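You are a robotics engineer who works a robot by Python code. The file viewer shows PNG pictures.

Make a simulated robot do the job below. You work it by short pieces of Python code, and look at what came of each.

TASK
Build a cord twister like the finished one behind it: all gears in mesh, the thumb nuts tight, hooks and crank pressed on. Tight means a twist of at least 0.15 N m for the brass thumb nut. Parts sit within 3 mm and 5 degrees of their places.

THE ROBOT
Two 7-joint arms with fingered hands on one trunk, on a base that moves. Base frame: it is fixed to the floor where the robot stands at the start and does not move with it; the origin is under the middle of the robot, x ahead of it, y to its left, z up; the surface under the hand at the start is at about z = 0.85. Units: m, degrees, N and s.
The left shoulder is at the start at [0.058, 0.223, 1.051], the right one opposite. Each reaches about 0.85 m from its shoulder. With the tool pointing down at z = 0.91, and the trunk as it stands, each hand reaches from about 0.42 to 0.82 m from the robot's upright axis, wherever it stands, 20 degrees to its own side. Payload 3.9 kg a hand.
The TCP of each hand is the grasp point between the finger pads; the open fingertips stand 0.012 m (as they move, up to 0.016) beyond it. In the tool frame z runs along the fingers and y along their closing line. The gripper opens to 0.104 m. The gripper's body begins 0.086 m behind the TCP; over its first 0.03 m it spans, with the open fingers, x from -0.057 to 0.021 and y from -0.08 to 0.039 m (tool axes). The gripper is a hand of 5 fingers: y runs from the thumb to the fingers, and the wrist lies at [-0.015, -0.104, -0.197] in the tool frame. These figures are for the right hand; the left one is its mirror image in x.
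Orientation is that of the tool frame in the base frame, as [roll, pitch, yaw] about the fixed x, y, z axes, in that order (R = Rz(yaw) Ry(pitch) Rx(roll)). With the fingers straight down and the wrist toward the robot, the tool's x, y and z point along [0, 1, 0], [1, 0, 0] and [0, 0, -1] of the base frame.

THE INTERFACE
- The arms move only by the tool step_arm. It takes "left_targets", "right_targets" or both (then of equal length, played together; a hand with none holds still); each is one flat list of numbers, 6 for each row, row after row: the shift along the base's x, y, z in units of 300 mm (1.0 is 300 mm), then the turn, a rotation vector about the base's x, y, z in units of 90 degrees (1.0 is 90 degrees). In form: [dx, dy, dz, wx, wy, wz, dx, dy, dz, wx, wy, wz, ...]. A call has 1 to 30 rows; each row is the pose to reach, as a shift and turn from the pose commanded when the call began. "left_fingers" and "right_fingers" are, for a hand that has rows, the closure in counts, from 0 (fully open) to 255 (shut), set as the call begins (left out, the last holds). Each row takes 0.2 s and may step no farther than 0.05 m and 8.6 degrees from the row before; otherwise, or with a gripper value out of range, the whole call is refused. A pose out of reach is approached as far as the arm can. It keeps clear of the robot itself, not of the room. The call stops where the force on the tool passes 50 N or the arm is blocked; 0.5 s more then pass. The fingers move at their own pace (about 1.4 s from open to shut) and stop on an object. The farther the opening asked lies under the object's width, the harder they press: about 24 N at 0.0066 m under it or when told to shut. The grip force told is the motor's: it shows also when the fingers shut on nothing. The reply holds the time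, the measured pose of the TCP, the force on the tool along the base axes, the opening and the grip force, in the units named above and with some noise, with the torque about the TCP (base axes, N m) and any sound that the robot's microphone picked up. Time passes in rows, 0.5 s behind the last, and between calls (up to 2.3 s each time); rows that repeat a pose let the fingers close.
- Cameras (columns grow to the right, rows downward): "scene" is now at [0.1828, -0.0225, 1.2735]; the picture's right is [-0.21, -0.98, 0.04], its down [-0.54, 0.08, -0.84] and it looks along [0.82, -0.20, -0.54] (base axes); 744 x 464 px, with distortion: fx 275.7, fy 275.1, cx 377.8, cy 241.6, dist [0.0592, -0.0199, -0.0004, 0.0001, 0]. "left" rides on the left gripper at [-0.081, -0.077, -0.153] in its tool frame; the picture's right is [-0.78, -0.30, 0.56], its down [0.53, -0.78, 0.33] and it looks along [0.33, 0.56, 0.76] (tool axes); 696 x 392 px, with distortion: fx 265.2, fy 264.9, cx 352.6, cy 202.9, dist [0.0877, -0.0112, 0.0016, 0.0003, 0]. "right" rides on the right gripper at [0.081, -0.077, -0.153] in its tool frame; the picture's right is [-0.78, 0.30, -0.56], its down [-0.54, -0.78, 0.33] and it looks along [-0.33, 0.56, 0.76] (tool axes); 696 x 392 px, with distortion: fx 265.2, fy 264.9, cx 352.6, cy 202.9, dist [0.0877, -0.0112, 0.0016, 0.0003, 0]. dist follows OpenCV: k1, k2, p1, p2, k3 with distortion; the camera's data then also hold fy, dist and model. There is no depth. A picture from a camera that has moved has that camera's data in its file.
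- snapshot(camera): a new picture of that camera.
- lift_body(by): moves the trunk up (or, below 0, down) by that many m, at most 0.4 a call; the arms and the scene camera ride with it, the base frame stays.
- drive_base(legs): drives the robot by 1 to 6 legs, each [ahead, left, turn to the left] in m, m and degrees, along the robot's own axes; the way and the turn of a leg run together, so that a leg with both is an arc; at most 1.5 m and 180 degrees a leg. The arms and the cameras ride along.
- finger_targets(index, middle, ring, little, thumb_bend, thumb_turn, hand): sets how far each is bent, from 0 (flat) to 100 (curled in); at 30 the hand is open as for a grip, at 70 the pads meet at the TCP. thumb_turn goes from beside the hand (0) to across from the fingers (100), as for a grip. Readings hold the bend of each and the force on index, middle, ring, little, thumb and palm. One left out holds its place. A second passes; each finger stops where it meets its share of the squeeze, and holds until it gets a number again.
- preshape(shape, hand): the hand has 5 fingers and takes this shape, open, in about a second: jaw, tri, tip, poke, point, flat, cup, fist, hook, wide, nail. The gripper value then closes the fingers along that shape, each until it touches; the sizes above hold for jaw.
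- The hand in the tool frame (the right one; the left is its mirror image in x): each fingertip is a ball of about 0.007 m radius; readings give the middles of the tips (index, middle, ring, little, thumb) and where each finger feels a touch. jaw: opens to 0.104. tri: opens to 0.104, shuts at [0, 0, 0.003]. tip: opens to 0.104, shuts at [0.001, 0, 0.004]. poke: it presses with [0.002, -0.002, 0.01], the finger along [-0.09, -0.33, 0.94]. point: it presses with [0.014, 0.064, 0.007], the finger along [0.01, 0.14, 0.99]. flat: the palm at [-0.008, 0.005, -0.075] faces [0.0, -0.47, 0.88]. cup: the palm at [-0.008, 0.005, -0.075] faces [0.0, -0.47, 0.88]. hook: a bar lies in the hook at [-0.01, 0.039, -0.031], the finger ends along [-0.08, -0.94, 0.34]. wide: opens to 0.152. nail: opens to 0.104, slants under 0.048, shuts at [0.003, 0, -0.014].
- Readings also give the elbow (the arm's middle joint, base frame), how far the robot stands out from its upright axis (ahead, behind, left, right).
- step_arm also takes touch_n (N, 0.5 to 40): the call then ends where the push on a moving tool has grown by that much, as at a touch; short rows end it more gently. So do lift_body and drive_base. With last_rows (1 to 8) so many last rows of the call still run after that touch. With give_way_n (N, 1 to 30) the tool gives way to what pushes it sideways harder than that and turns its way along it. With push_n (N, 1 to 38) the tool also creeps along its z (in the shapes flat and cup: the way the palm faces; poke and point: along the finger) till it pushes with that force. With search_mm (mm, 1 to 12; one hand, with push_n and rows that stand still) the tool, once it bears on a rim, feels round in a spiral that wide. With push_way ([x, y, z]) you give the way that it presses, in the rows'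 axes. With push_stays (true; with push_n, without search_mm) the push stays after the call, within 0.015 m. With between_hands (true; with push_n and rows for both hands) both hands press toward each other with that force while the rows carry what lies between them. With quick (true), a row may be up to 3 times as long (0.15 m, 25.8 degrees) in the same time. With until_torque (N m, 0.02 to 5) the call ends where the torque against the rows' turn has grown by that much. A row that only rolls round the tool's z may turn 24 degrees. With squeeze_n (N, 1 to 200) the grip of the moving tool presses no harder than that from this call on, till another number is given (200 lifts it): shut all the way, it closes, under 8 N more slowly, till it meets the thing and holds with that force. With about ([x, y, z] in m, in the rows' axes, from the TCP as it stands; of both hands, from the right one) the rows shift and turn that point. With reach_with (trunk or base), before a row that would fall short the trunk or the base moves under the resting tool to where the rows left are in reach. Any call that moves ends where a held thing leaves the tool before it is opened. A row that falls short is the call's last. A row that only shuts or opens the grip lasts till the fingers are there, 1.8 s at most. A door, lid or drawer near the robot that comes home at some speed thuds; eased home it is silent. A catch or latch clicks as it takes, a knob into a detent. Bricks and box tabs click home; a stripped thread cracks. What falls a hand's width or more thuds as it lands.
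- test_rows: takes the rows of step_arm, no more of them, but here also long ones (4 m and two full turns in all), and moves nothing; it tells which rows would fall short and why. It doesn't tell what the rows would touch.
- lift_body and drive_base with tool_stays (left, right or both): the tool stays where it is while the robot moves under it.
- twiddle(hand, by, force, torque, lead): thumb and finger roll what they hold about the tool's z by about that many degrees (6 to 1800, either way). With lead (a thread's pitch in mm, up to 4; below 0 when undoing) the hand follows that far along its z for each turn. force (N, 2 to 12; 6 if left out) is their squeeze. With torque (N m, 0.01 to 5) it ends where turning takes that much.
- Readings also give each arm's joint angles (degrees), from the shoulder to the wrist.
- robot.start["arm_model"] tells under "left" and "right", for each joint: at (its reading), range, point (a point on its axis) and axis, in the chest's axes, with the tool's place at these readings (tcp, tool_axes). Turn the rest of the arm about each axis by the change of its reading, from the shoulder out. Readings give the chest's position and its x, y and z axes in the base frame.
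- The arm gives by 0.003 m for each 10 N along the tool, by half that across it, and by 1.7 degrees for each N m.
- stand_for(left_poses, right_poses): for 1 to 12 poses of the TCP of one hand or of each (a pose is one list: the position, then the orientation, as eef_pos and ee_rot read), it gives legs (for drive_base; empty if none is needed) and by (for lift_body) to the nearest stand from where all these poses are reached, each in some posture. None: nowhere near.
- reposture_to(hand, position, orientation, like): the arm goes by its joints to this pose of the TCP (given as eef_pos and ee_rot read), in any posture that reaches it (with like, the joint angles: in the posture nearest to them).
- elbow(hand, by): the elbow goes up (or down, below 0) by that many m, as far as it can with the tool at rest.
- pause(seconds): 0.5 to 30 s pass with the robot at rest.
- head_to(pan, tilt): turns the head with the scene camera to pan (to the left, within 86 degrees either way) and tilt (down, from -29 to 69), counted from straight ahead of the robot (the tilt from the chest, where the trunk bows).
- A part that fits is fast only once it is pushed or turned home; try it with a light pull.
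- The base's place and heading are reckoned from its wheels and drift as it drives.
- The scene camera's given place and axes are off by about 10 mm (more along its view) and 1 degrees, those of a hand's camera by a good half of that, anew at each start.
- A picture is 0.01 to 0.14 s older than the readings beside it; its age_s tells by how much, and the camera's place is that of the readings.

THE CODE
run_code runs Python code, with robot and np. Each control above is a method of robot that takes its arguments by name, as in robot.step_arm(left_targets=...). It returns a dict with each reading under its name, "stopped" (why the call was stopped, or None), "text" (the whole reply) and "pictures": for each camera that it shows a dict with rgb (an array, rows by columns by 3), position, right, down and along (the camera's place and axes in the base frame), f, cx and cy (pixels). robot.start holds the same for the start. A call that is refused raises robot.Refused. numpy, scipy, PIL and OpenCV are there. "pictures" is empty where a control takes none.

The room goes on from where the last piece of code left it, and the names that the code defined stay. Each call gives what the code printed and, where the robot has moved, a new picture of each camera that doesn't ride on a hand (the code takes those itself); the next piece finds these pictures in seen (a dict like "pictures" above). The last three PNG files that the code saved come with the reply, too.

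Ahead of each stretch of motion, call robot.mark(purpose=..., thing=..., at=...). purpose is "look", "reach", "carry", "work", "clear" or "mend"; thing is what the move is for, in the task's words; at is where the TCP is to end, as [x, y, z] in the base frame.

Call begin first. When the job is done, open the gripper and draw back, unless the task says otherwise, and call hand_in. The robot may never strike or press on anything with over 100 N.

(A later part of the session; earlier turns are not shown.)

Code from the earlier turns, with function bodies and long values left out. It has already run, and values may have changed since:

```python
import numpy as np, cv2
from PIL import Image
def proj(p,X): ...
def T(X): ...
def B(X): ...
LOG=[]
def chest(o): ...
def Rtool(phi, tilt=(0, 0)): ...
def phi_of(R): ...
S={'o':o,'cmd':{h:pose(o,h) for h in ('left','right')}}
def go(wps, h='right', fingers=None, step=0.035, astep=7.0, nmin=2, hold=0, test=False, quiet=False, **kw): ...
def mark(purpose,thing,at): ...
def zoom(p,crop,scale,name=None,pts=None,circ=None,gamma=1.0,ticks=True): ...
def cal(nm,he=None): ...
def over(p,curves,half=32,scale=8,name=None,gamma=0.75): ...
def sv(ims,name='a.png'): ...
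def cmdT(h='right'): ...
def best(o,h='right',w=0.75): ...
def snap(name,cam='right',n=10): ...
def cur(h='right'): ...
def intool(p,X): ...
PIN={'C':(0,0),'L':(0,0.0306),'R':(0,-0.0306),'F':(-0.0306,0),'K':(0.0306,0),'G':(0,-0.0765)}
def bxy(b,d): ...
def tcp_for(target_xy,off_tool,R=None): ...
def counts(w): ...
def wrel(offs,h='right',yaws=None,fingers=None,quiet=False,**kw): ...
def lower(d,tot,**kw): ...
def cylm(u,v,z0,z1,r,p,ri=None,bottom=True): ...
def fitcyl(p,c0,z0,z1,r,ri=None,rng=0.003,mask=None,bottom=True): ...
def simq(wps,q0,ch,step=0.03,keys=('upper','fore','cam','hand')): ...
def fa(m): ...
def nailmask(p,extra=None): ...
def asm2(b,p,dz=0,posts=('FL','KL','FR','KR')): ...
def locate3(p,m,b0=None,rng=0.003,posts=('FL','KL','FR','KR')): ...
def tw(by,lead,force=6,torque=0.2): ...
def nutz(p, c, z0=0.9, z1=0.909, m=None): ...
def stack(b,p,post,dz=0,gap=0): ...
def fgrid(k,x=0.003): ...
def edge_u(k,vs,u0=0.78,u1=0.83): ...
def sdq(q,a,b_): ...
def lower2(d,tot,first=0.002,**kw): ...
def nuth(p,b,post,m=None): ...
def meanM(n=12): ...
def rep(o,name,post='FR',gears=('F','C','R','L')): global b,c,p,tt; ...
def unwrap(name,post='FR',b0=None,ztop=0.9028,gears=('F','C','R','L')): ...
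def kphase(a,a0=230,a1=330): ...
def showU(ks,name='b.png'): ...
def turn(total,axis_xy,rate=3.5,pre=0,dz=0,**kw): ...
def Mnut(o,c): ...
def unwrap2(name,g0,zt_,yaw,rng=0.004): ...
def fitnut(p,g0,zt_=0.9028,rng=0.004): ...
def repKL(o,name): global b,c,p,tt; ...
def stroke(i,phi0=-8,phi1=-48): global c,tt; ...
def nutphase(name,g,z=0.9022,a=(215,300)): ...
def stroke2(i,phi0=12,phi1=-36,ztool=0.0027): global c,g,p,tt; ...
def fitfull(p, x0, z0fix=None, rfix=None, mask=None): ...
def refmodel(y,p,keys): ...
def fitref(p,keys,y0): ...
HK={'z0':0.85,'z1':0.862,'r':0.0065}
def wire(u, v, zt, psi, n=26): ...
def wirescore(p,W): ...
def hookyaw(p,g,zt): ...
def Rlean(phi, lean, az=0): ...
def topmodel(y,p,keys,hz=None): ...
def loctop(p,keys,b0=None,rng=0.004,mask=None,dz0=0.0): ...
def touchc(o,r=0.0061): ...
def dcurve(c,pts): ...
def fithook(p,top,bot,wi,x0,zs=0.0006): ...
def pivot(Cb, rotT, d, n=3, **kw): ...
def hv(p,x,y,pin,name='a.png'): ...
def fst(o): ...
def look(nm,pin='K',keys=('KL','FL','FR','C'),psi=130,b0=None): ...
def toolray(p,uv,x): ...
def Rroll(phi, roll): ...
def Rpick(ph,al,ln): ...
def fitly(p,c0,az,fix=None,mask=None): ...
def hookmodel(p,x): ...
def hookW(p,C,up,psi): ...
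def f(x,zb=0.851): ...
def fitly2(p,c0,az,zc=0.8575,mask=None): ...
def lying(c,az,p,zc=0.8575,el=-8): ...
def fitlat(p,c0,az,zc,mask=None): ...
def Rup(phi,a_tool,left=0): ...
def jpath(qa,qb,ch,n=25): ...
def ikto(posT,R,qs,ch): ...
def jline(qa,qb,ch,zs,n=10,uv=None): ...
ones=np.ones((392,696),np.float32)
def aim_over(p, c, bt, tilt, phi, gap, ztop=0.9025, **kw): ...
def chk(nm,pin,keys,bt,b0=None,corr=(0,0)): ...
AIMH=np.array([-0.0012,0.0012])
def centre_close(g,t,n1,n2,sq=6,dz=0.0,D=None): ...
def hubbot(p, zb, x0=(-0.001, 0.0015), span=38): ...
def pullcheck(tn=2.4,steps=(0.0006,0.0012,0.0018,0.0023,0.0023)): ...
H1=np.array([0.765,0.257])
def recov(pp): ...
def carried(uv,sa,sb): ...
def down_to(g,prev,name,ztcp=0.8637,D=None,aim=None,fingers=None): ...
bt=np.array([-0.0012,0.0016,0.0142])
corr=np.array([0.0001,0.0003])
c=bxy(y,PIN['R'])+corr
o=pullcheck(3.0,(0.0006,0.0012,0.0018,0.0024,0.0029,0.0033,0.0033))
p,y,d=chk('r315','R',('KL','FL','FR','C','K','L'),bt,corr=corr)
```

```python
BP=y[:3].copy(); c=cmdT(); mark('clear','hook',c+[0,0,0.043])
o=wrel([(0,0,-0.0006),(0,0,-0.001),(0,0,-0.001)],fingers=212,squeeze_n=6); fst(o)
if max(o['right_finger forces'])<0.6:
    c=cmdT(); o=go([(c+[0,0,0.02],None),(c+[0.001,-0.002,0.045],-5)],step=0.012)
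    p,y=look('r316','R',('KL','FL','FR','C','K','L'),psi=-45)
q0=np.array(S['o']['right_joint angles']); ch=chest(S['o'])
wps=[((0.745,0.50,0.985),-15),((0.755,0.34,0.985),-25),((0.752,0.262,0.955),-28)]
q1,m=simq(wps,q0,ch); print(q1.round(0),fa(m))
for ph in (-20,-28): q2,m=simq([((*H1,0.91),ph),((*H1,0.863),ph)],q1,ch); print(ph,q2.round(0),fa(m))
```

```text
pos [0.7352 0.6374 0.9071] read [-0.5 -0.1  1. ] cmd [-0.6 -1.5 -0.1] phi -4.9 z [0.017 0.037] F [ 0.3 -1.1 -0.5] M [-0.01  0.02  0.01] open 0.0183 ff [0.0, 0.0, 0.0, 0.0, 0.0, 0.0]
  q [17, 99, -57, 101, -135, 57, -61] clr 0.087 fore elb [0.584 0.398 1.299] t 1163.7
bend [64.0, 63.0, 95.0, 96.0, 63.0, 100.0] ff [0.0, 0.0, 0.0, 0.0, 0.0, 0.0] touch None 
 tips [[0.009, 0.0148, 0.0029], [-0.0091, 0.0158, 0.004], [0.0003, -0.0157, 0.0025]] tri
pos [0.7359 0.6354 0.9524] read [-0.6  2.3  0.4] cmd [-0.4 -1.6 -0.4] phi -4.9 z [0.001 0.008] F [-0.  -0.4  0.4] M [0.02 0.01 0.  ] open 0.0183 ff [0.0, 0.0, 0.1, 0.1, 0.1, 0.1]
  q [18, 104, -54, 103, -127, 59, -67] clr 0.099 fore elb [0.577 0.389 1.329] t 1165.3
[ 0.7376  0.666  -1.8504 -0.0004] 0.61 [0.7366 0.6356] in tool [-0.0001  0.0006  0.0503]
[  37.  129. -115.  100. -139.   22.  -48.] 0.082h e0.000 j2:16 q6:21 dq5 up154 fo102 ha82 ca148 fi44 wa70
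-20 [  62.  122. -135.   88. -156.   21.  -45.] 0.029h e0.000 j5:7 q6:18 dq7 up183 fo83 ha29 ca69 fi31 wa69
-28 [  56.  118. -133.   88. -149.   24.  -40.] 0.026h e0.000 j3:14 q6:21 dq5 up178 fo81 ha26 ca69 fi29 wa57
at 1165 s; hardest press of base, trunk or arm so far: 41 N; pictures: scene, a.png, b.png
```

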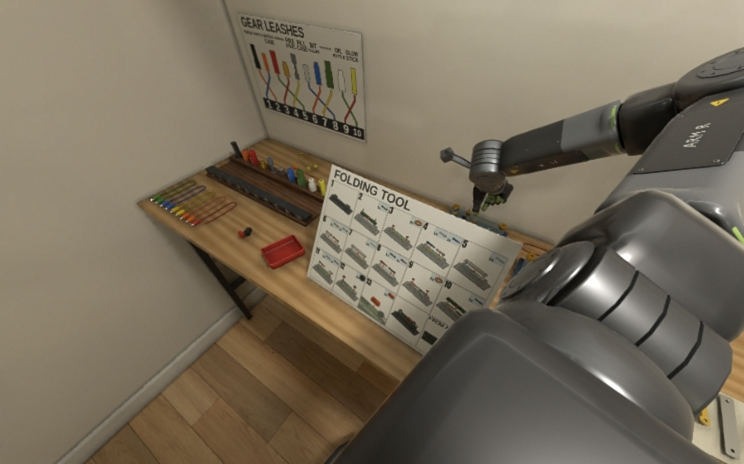

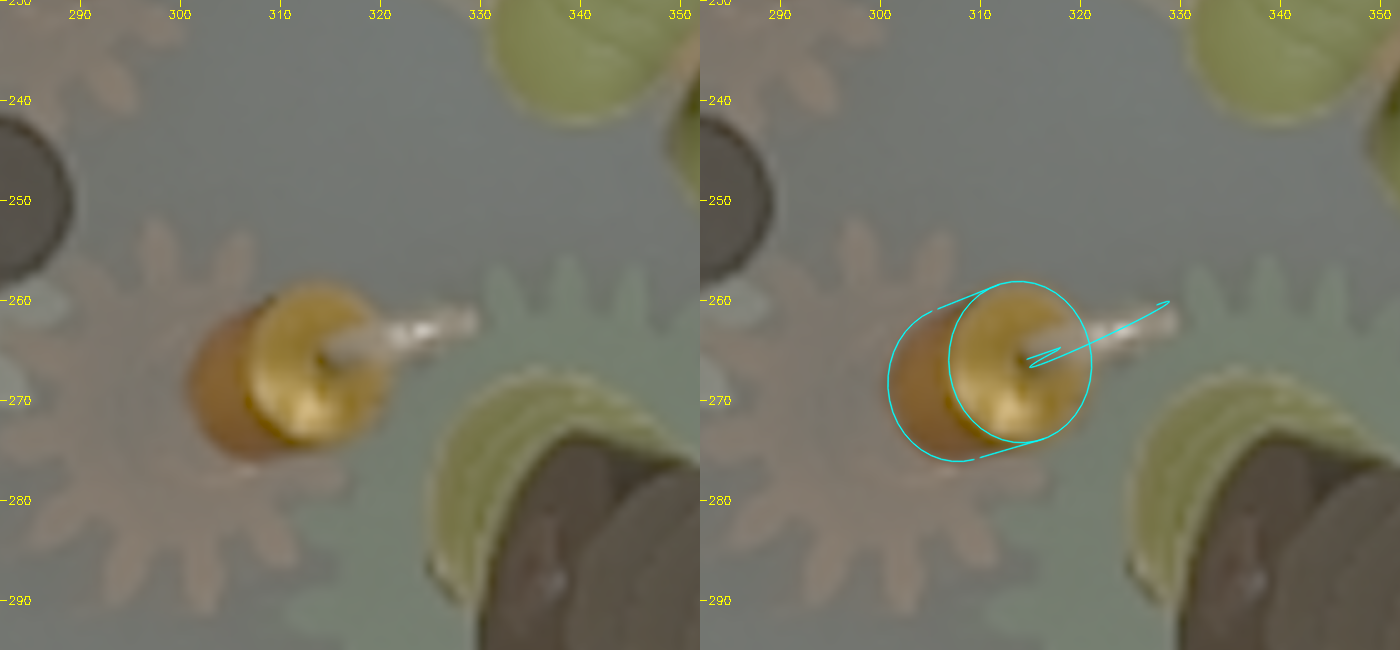

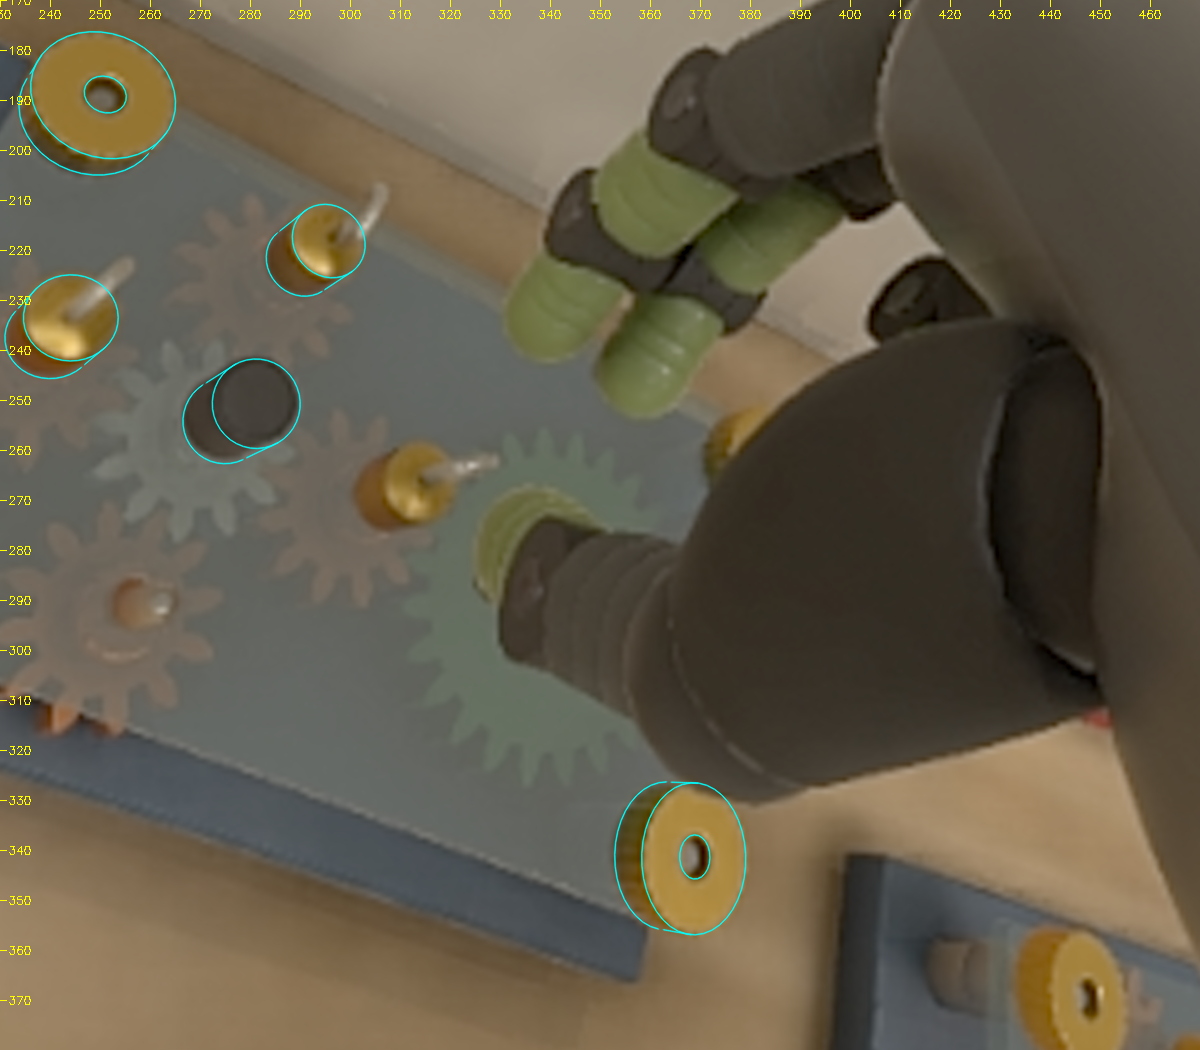

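```python
BP=y[:3].copy(); mark('reach','hook',(*H1,0.864))
wps=[((0.745,0.50,0.985),-15),((0.755,0.34,0.98),-27),((0.755,0.265,0.945),-33)]
o=go(wps,fingers=counts(0.021),step=0.04)
p=snap('r317'); g,s=fitcyl(p,H1+[0.003,0.005],**HK,rng=0.016,mask=ones); print(g,s,intool(p,(*g,0.8585))); sv([over(p,cylm(*g,HK['z0'],HK['z1'],HK['r'],p),40,8)]); Image.fromarray(p['rgb']).resize((1392,784),Image.BICUBIC).save('b.png')
```

```text
pos [0.7549 0.2643 0.9457] read [ 0.8  0.5 -0.3] cmd [ 0.1  0.7 -0.7] phi -33.0 z [0.002 0.009] F [-1.1  0.8  0.4] M [ 0.    0.01 -0.01] open 0.0214 ff [0.0, 0.0, 0.1, 0.0, 0.0, 0.0]
  q [35, 126, -114, 99, -134, 23, -45] clr 0.04 fing elb [0.512 0.296 1.408] t 1168.8
[0.7841085  0.28055702] 0.5658046818705036 [0.02881204 0.01597131 0.08741871]
at 1169 s; hardest press of base, trunk or arm so far: 41 N; pictures: scene, a.png, b.png
```

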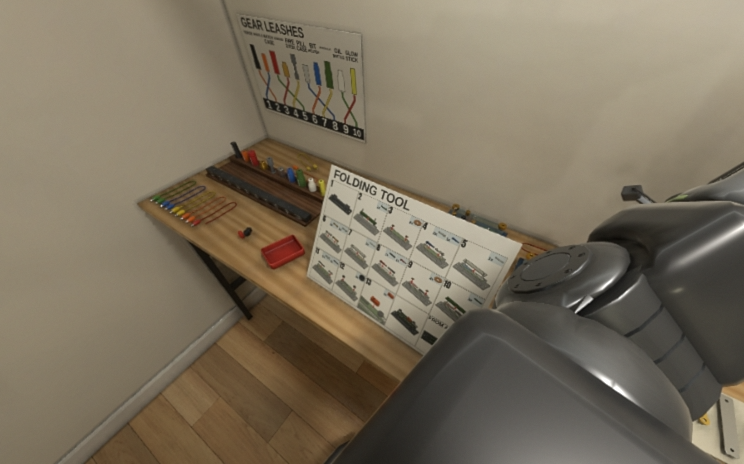

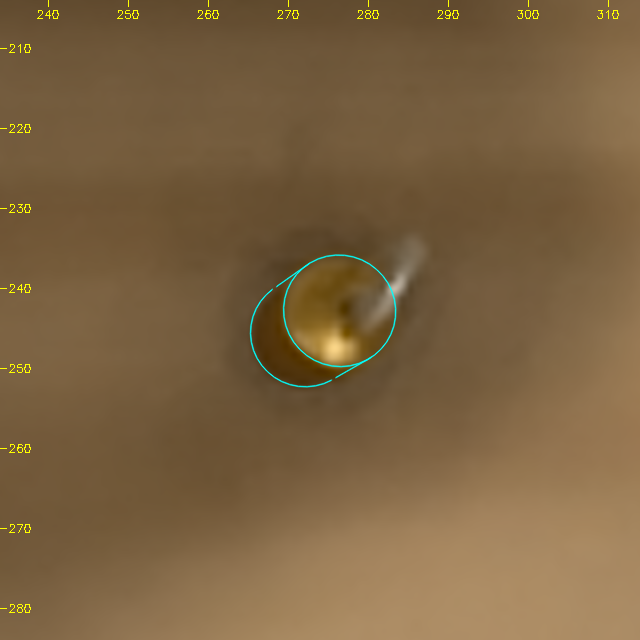

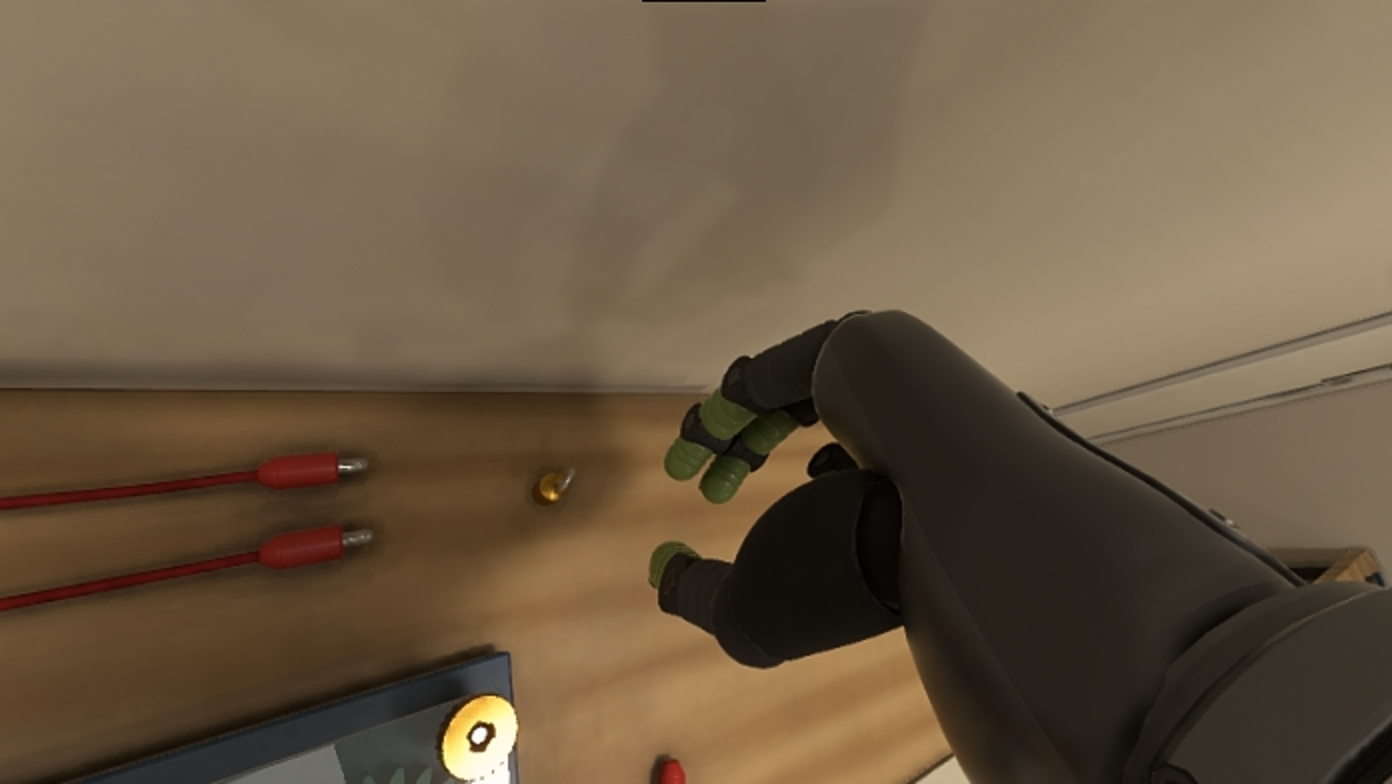

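```python
H1=g.copy()
print('now',edge_u('r317',[0.25,0.28,0.32,0.36],0.79,0.86)); print('r293',edge_u('r293',[0.68,0.72,0.76],0.785,0.85),'r316',edge_u('r316',[0.66,0.70,0.74],0.785,0.85))
# earlier wall contacts and closest clean poses
rows=[]
for i,l in enumerate(LOG):
    if 'right_joint angles' not in l or 'right_opening' not in l: continue
    P,R=best(l); t=T(P)
    if t[0]>0.762: rows.append((i,round(l['t']),t.round(4).tolist(),round(phi_of(R)),T(R[:,2])[:2].round(2).tolist(),l['right_opening'],l.get('right_shape'),T(l['right_wrist_force']).round(1).tolist(),l['right_finger forces'][:4]))
print(len(rows))
for r_ in rows:
    if r_[5]>0.012 and r_[2][0]>0.765: print(r_)
```

```text
now [0.8356, 0.8352, 0.834, 0.7988]
r293 [0.823, 0.8222, 0.821] r316 [0.825, 0.8238, 0.8226]
96
(27, 64, [0.7771, 0.1384, 0.9014], 6, [-0.0, -0.0], 0.0163, 'tip', [-1.8, 0.1, -0.5], [0.0, 2.9, 0.1, 0.0])
(28, 66, [0.7782, 0.1363, 0.8812], 2, [0.03, 0.0], 0.0163, 'tip', [-0.1, -0.1, -0.1], [0.1, 0.0, 0.0, 0.0])
(114, 223, [0.766, 0.6412, 0.8972], 2, [-0.0, -0.01], 0.0152, 'tip', [0.3, -0.1, -0.3], [0.0, 0.0, 0.1, 0.0])
(129, 258, [0.7706, 0.6865, 0.8908], 2, [-0.0, -0.0], 0.0133, 'tri', [0.6, 0.0, -1.0], [0.0, 0.1, 0.1, 0.0])
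(250, 668, [0.7803, 0.0746, 0.8821], -42, [-0.01, 0.0], 0.0305, 'tip', [-0.3, 0.2, -0.4], [0.0, 0.1, 0.0, 0.1])
(251, 670, [0.7815, 0.0788, 0.863], -43, [-0.01, 0.0], 0.0305, 'tip', [-0.3, -0.5, 0.4], [0.0, 0.1, 0.0, 0.0])
(252, 670, [0.781, 0.0774, 0.8641], -43, [-0.01, 0.0], 0.0305, 'tip', [0.3, -0.4, 0.4], [0.1, 0.0, 0.0, 0.0])
(253, 672, [0.781, 0.0774, 0.8641], -43, [-0.01, 0.0], 0.0185, 'tip', [-0.0, -0.1, -0.4], [4.5, 0.1, 0.1, 0.0])
(254, 673, [0.7809, 0.0776, 0.8788], -43, [-0.01, 0.0], 0.0185, 'tip', [-0.5, 0.3, 0.0], [4.7, 0.0, 0.1, 0.1])
(278, 805, [0.7683, 1.2137, 0.8857], -42, [0.0, 0.0], 0.0316, 'tip', [0.0, 0.1, 0.8], [0.0, 0.0, 0.0, 0.1])
(279, 807, [0.7673, 1.211, 0.8625], -42, [0.0, 0.0], 0.0316, 'tip', [0.1, 0.1, 0.9], [0.2, 0.0, 0.1, 0.0])
(280, 807, [0.7674, 1.2125, 0.8624], -42, [0.0, 0.0], 0.0316, 'tip', [-0.7, 0.2, 1.1], [0.6, 0.0, 0.0, 0.1])
(281, 809, [0.767, 1.2131, 0.8622], -42, [0.0, 0.0], 0.0151, 'tip', [0.1, -0.3, 0.9], [7.2, 0.1, 0.0, 0.1])
(282, 810, [0.7672, 1.2136, 0.8797], -42, [0.0, 0.0], 0.015, 'tip', [0.3, -0.0, -0.3], [5.4, 0.1, 0.1, 0.0])
(285, 817, [0.7717, 0.6961, 0.9272], -5, [0.0, -0.0], 0.0154, 'tip', [-0.4, 0.5, -0.3], [5.6, 0.0, 0.1, 0.0])
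(286, 818, [0.7707, 0.6993, 0.9133], -5, [-0.0, -0.0], 0.0154, 'tip', [0.4, -0.5, 0.1], [5.6, 0.1, 0.1, 0.0])
(287, 820, [0.7711, 0.6984, 0.9081], -5, [0.0, -0.0], 0.0153, 'tip', [0.6, -0.7, 0.6], [6.3, 0.1, 0.0, 0.0])
(288, 860, [0.7704, 0.6997, 0.9059], -5, [0.0, -0.0], 0.0235, 'tip', [-0.3, -0.5, 0.8], [0.1, 0.0, 0.0, 0.1])
(289, 867, [0.7703, 0.6997, 0.9059], -5, [0.0, -0.0], 0.0215, 'tip', [-0.3, -1.3, -0.4], [0.0, 0.0, 0.0, 0.0])
(290, 874, [0.7707, 0.6993, 0.9054], -5, [0.0, -0.0], 0.0199, 'tip', [0.2, -0.4, -0.2], [0.0, 0.0, 0.0, 0.1])
(291, 881, [0.7709, 0.6998, 0.9059], -5, [0.0, -0.0], 0.0216, 'tip', [-0.1, -0.6, 0.0], [0.0, 0.1, 0.0, 0.1])
(292, 888, [0.7708, 0.6992, 0.9054], -5, [0.0, -0.0], 0.0198, 'tip', [0.4, 0.0, -0.3], [0.1, 0.0, 0.0, 0.0])
(293, 895, [0.7707, 0.6992, 0.9054], -5, [0.0, -0.0], 0.0218, 'tip', [0.0, -0.4, -0.3], [0.0, 0.1, 0.1, 0.0])
(294, 902, [0.7708, 0.6992, 0.9054], -5, [0.0, -0.0], 0.0235, 'tip', [-0.1, 0.6, 0.5], [0.0, 0.0, 0.0, 0.0])
(295, 910, [0.7708, 0.6992, 0.9054], -5, [0.0, -0.0], 0.0262, 'tip', [0.4, 0.6, 0.5], [0.0, 0.1, 0.0, 0.1])
(298, 914, [0.7703, 0.6998, 0.9171], -3, [-0.01, 0.01], 0.0271, 'tri', [0.2, -0.7, 0.1], [0.0, 0.0, 0.0, 0.1])
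(299, 915, [0.7704, 0.6999, 0.9068], -3, [-0.0, 0.0], 0.0271, 'tri', [-3.0, -1.1, 0.0], [0.0, 2.7, 0.0, 0.0])
(300, 916, [0.7696, 0.6992, 0.9043], -8, [-0.0, 0.0], 0.0212, 'tri', [-0.8, 0.6, 0.7], [0.0, 0.0, 0.0, 0.0])
(302, 920, [0.77, 0.6995, 0.9063], -8, [-0.0, 0.0], 0.0239, 'tri', [0.6, 0.8, 0.3], [0.1, 0.0, 0.0, 0.0])
(303, 920, [0.7702, 0.6988, 0.9057], -8, [-0.0, 0.0], 0.0142, 'tri', [0.4, -0.7, 0.3], [3.7, 1.7, 0.1, 0.0])
(305, 926, [0.7669, 0.6993, 0.9063], -8, [-0.01, 0.0], 0.0276, 'tri', [-0.3, -0.5, -0.1], [0.1, 0.0, 0.0, 0.1])
(306, 926, [0.7714, 0.6999, 0.9056], -8, [-0.0, 0.0], 0.0276, 'tri', [0.1, -0.2, 0.3], [0.0, 0.0, 0.0, 0.0])
(307, 928, [0.7718, 0.6992, 0.9051], -8, [-0.0, 0.0], 0.0155, 'tri', [0.8, -0.9, 0.6], [1.9, 2.5, 0.1, 0.1])
(309, 934, [0.7714, 0.6991, 0.9049], -8, [0.0, 0.0], 0.0241, 'tri', [-0.3, 0.0, 0.1], [0.0, 0.0, 0.0, 0.0])
(310, 935, [0.7721, 0.6988, 0.9063], -8, [0.0, 0.0], 0.0241, 'tri', [-0.4, -0.9, -0.3], [0.0, 0.0, 0.1, 0.0])
(311, 936, [0.7714, 0.6991, 0.9055], -8, [0.0, 0.0], 0.0132, 'tri', [-1.3, -0.0, 0.5], [3.4, 2.7, 0.0, 0.0])
(313, 942, [0.7695, 0.7007, 0.9056], -8, [-0.0, 0.0], 0.0238, 'tri', [-0.7, 0.8, 0.4], [0.1, 0.1, 0.1, 0.1])
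(316, 948, [0.7691, 0.7018, 0.9192], -44, [0.0, 0.01], 0.0281, 'tri', [0.4, -0.6, -0.3], [0.0, 0.0, 0.0, 0.1])
(400, 1106, [0.7683, 0.6608, 0.9031], -32, [-0.04, -0.03], 0.0154, 'tri', [-0.4, -0.9, 1.8], [0.0, 0.0, 0.0, 0.0])
at 1169 s; hardest press of base, trunk or arm so far: 41 N; pictures: none, as the robot has not moved
```

```python
tx=tcp_for(H1,AIMH,Rtool(-29)); mark('reach','hook',(*tx,0.864))
q1,m=simq([((*tx,0.905),-29),((*tx,0.863),-29)],np.array(S['o']['right_joint angles']),chest(S['o'])); print(q1.round(0),fa(m))
o=go([((tx[0]-0.006,tx[1]-0.003,0.925),-30),((tx[0]-0.001,tx[1],0.903),-29)],step=0.012)
p=snap('r318'); g,s=fitcyl(p,H1,**HK,rng=0.005,mask=ones); print(g,s,intool(p,(*g,0.8585))); sv([over(p,cylm(*g,HK['z0'],HK['z1'],HK['r'],p),40,8)]); Image.fromarray(p['rgb']).resize((1392,784),Image.BICUBIC).save('b.png')
```

```text
[  46.  112. -126.   86. -143.   23.  -38.] 0.025h e0.000 j3:21 q6:22 dq4 up169 fo80 ha25 ca71 fi38 wa36
pos [0.7811 0.2838 0.9036] read [ 1.   0.5 -0.3] cmd [ 1.5 -1.7 -0.6] phi -29.0 z [-0.001  0.006] F [-0.2 -0.3 -0.8] M [-0.01  0.03  0.  ] open 0.0214 ff [0.0, 0.1, 0.1, 0.0, 0.0, 0.0]
  q [39, 118, -117, 91, -137, 22, -44] clr 0.039 fing elb [0.537 0.307 1.367] t 1170.5
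[0.78368936 0.28079861] 0.5789169824119641 [-0.00163818  0.00387522  0.04510396]
at 1171 s; hardest press of base, trunk or arm so far: 41 N; pictures: scene, a.png, b.png
```

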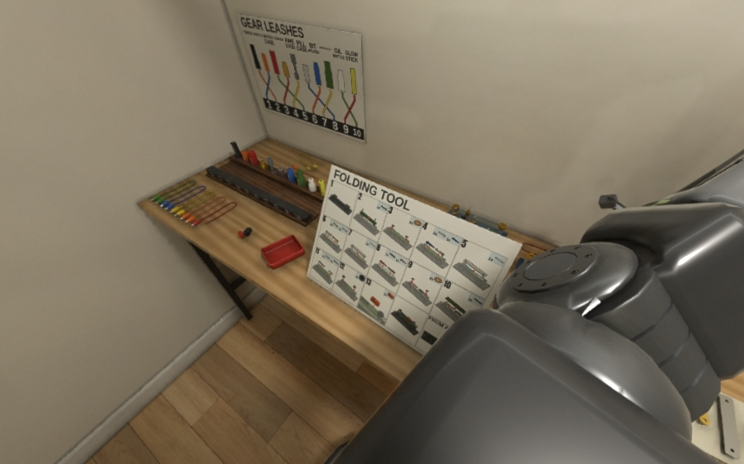

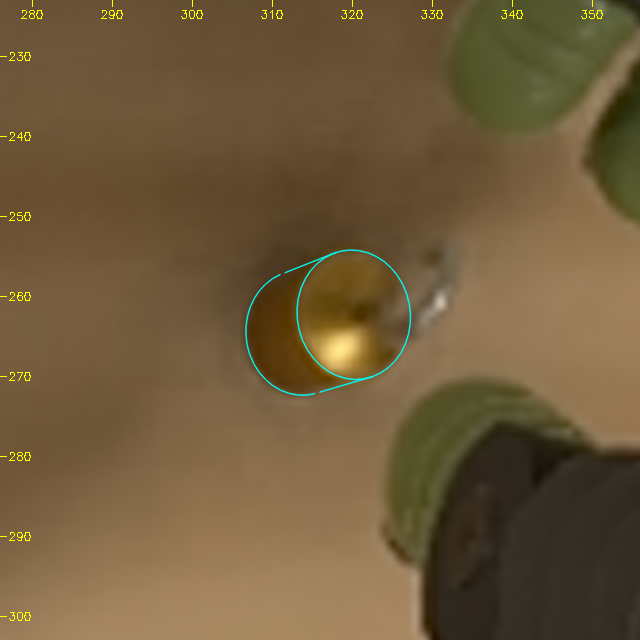

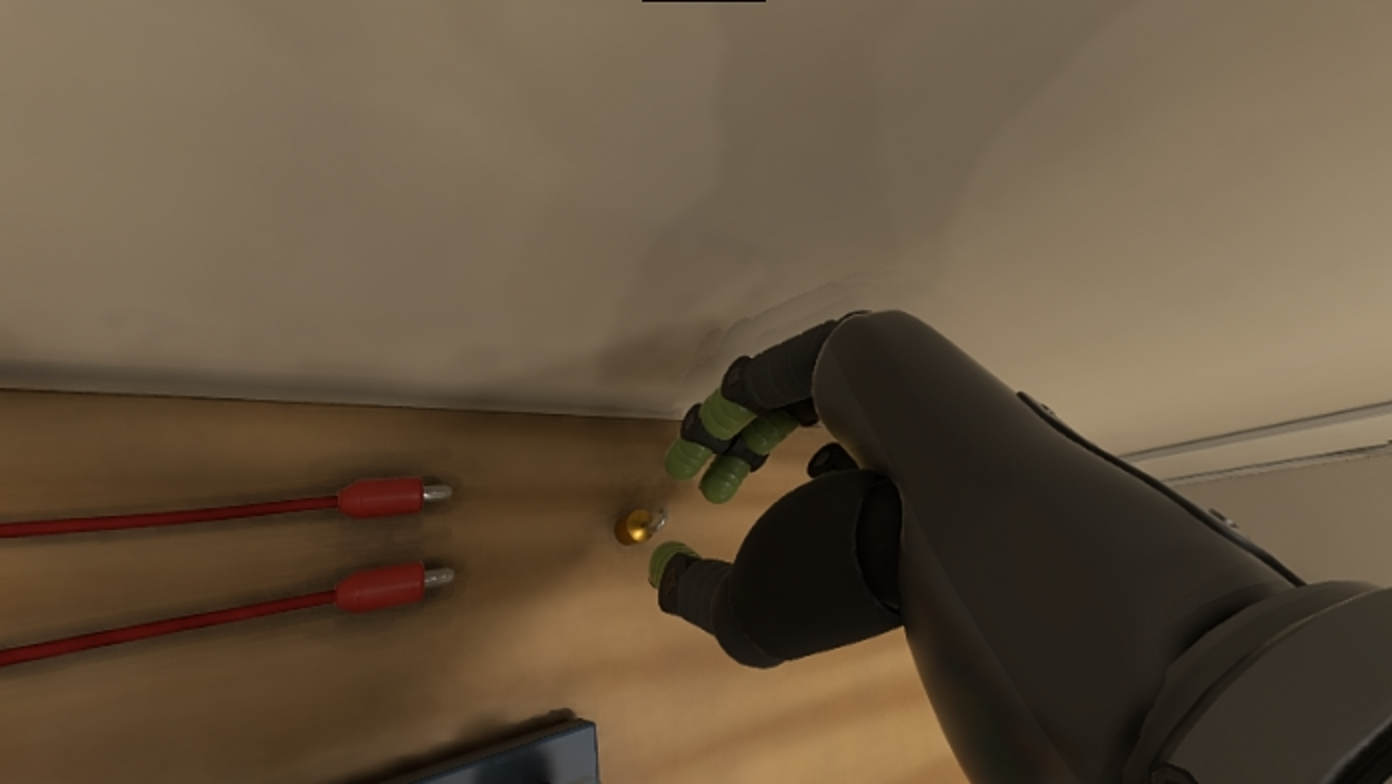

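```python
H1=g.copy(); g,t=down_to(H1,'r318','r319',ztcp=0.8636)
if not S['o']['stopped'] and np.hypot(*(t[:2]-AIMH))<0.003: g,t=centre_close(g,t,'r320','r321')
```

```text
pos [0.7842 0.2825 0.863 ] read [ 0.   1.  -0.4] cmd [-0.2 -1.2  0.6] phi -29.0 z [-0.001  0.006] F [-0.4 -0.  -0.2] M [-0.01  0.04 -0.01] open 0.0214 ff [0.0, 0.0, 0.1, 0.0, 0.0, 0.1]
  q [46, 112, -126, 86, -143, 22, -38] clr 0.026 hand elb [0.551 0.312 1.332] t 1172.6
[0.78378369 0.28035728] 0.47 [-0.00212434  0.00069849  0.00341273]
[0.78342303 0.27913816] 0.48 [-0.0019817   0.00058422  0.00327098] [0.78387627 0.28113857 0.86278035]
pos [0.7838 0.2811 0.8628] read [ 0.5  0.5 -0.2] cmd [-0.6 -0.2  0.8] phi -29.0 z [-0.001  0.004] F [-0.5  1.7 -1.2] M [-0.02  0.01  0.02] open 0.0072 ff [1.3, 2.0, 0.0, 0.0, 3.5, 0.0]
  q [46, 112, -126, 86, -143, 22, -38] clr 0.026 hand elb [0.55  0.312 1.332] t 1174.3
bend [69.0, 69.0, 97.0, 98.0, 66.0, 100.0] ff [1.3, 2.0, 0.0, 0.0, 3.5, 0.0] touch [[0.0048, 0.0047, 0.003], [-0.0064, 0.0043, 0.0038], None, None, [0.0004, -0.006, 0.0028]] 
 tips [[0.009, 0.0086, 0.0049], [-0.0097, 0.0074, 0.0042], [0.001, -0.0117, 0.0033]] tri
at 1174 s; hardest press of base, trunk or arm so far: 41 N; pictures: scene, a.png
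```

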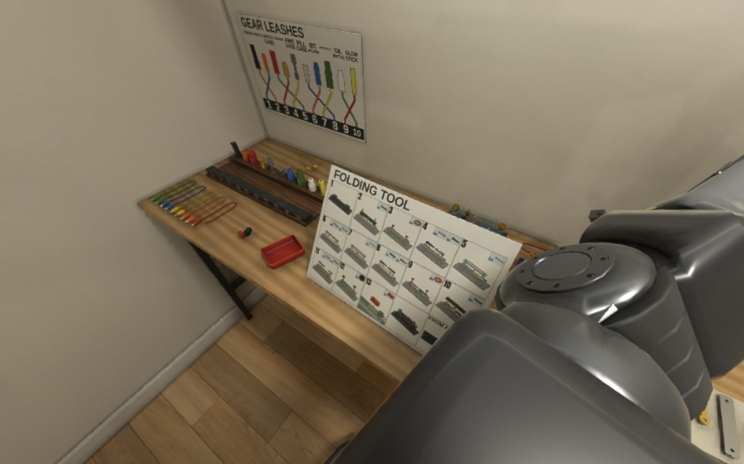

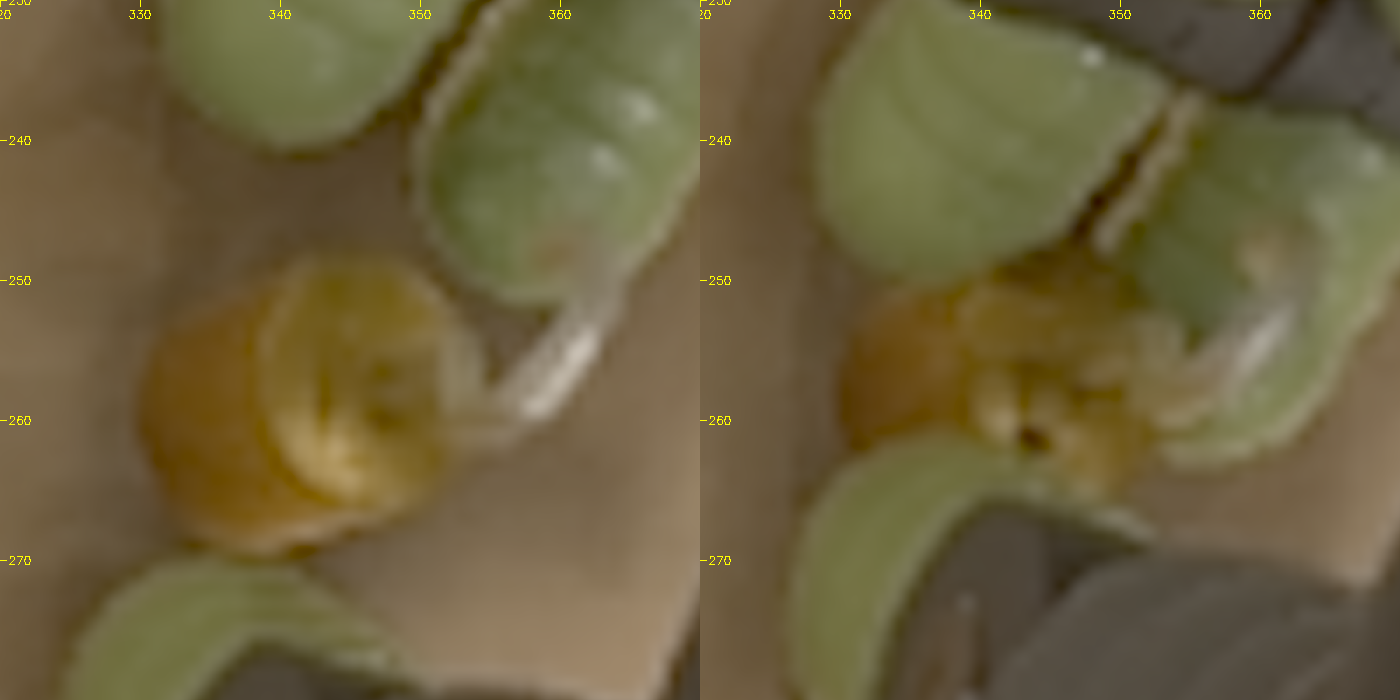

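```python
Fp=bxy(BP,PIN['F']); mark('carry','hook',(*Fp,0.906)); c=cmdT(); tx=tcp_for(Fp,(-0.0015,0.0017),Rtool(-3))
wps=[(c+[0,0,0.008],-29),(c+[-0.004,0,0.05],-29),((0.765,0.33,0.975),-26),((0.735,0.55,0.98),-10),((*tx,0.965),-3),((*tx,0.930),-3)]
q1,m=simq(wps,np.array(S['o']['right_joint angles']),chest(S['o'])); print(q1.round(0),fa(m)); q2,m=simq([((*tx,0.905),-3)],q1,chest(S['o'])); print(q2.round(0),fa(m))
o=go(wps,step=0.032); fst(o)
p=snap('r322'); y,s,c2=loctop(p,['KL','FL','FR','C','K','L'],rng=0.004); print(y.round(4),s); zoom(p,(240,150,490,392),5,'b.png',gamma=0.6,circ=[proj(p,B(c)) for c in c2])
print(hubbot(cal('r320'),0.0128),hubbot(p,0.0128)); c=bxy(y,PIN['F']); print(intool(p,(*c,0.9025+y[3])),proj(p,B((*c,0.9025+y[3]))))
sv([zoom(cal('r320'),(315,230,370,280),12,gamma=0.5),zoom(p,(315,230,370,280),12,gamma=0.5)])
```

```text
[  15.   96.  -47.  104. -132.   67.  -67.] 0.035h e0.000 j2:18 q6:22 dq6 up123 fo64 ha35 ca86 fi36 wa37
[  14.   93.  -48.  102. -135.   66.  -65.] 0.064f e0.000 j5:28 q6:66 dq1 up112 fo64 ha71 ca117 fi154 wa161
pos [0.7041 0.6696 0.9322] read [-0.   0.3 -0. ] cmd [ 1.5 -1.1 -2.2] phi -3.2 z [0.001 0.003] F [ 0.3 -0.3  0.2] M [ 0.02 -0.01 -0.02] open 0.0065 ff [1.2, 3.3, 0.0, 0.0, 3.6, 0.0]
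  q [17, 96, -49, 104, -132, 67, -66] clr 0.062 fore elb [0.584 0.403 1.29 ] t 1179.1
bend [69.0, 69.0, 100.0, 100.0, 66.0, 100.0] ff [1.2, 3.3, 0.0, 0.0, 3.6, 0.0] touch [[0.0038, 0.0048, 0.0023], [-0.0052, 0.0044, 0.0042], None, None, [-0.0013, -0.0066, 0.0028]] 
 tips [[0.0081, 0.0086, 0.0043], [-0.0097, 0.0074, 0.0042], [-0.0001, -0.0118, 0.0027]] tri
[ 0.7379  0.6655 -1.505  -0.0013] 0.4531579601633847
(array([-0.00178668,  0.00074114,  0.0128    ]), 0.14594954252243042) (array([-0.0011635,  0.0013515,  0.0128   ]), 0.17070089280605316)
[-0.00322661  0.00353164  0.03098365] [[328.10437589 261.32633039]]
at 1179 s; hardest press of base, trunk or arm so far: 41 N; pictures: scene, b.png, a.png
```

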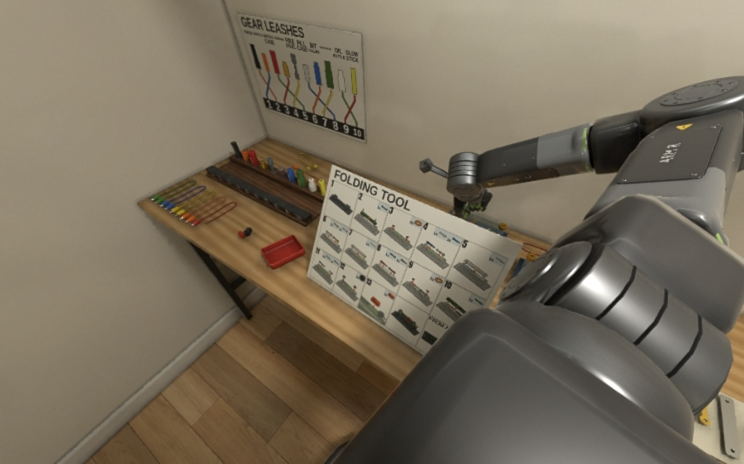

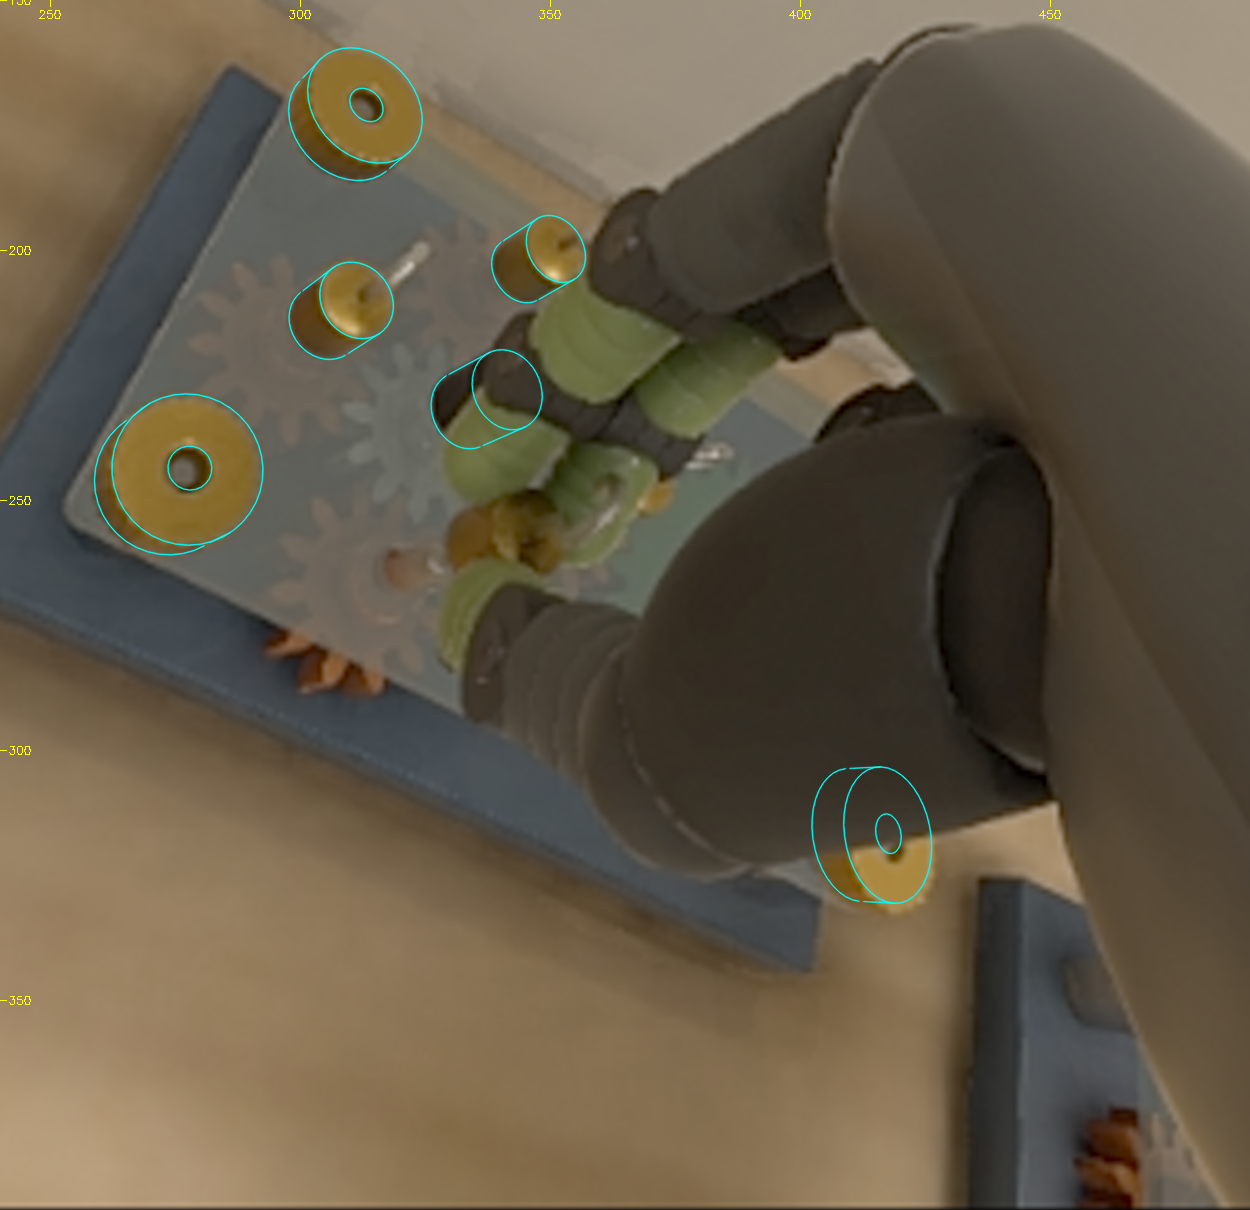

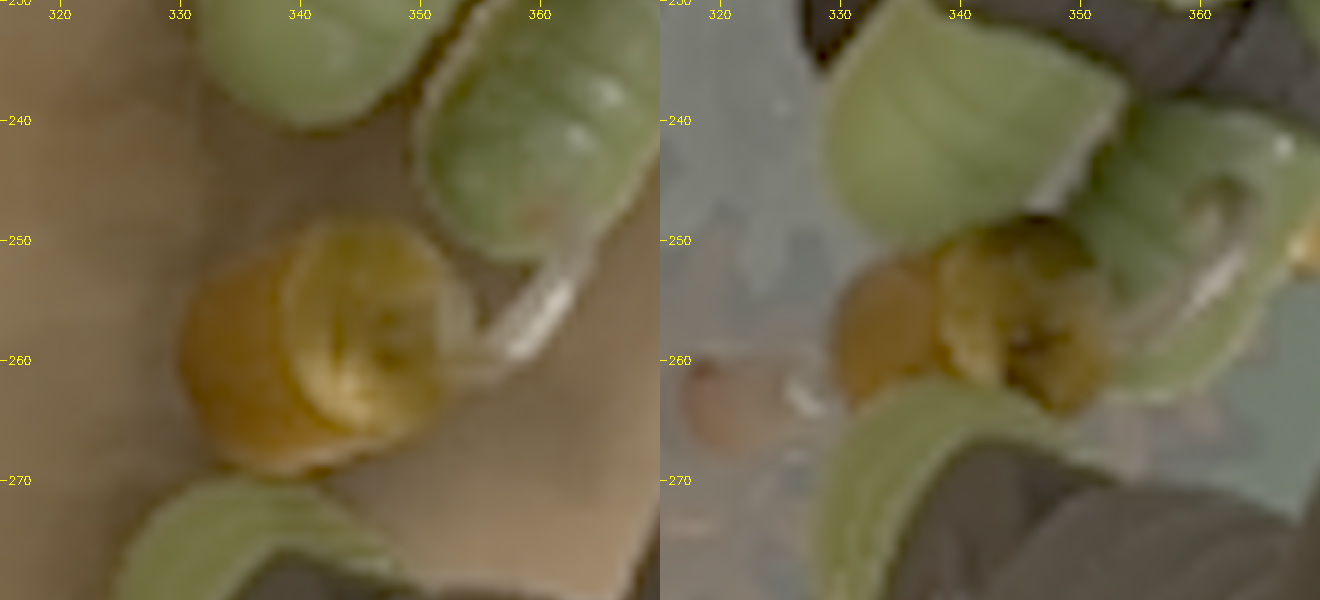

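```python
bt=np.array([-0.0012,0.0015,0.0128]); corr=np.array([-0.0004,0.0002]); c=bxy(y,PIN['F'])+corr
o=aim_over(p,c,bt,(0.5,0.5),-3,0.003,ztop=0.9025+y[3],touch_n=2)
p,y,d=chk('r323','F',('KL','FL','FR','K','L'),bt,corr=corr); print(hubbot(p,0.0128))
```

```text
pos [0.7061 0.6687 0.9168] read [ 0.6 -0.3 -0.6] cmd [ 0.2 -1.5 -0.9] phi -3.2 z [0.008 0.009] F [ 0.8 -0.1  0.1] M [-0.02  0.02 -0.02] open 0.0065 ff [1.2, 3.3, 0.1, 0.0, 3.6, 0.0]
  q [16, 95, -50, 103, -135, 66, -65] clr 0.063 fore elb [0.585 0.406 1.281] t 1180.2
[ 0.7377  0.666  -1.7062 -0.0014] 0.44 shaft - hub bottom (mm) [-0.66 -0.4  -2.89]
(array([-0.00110031,  0.00113944,  0.0128    ]), 0.11815493553876877)
at 1180 s; hardest press of base, trunk or arm so far: 41 N; pictures: scene, a.png, b.png
```

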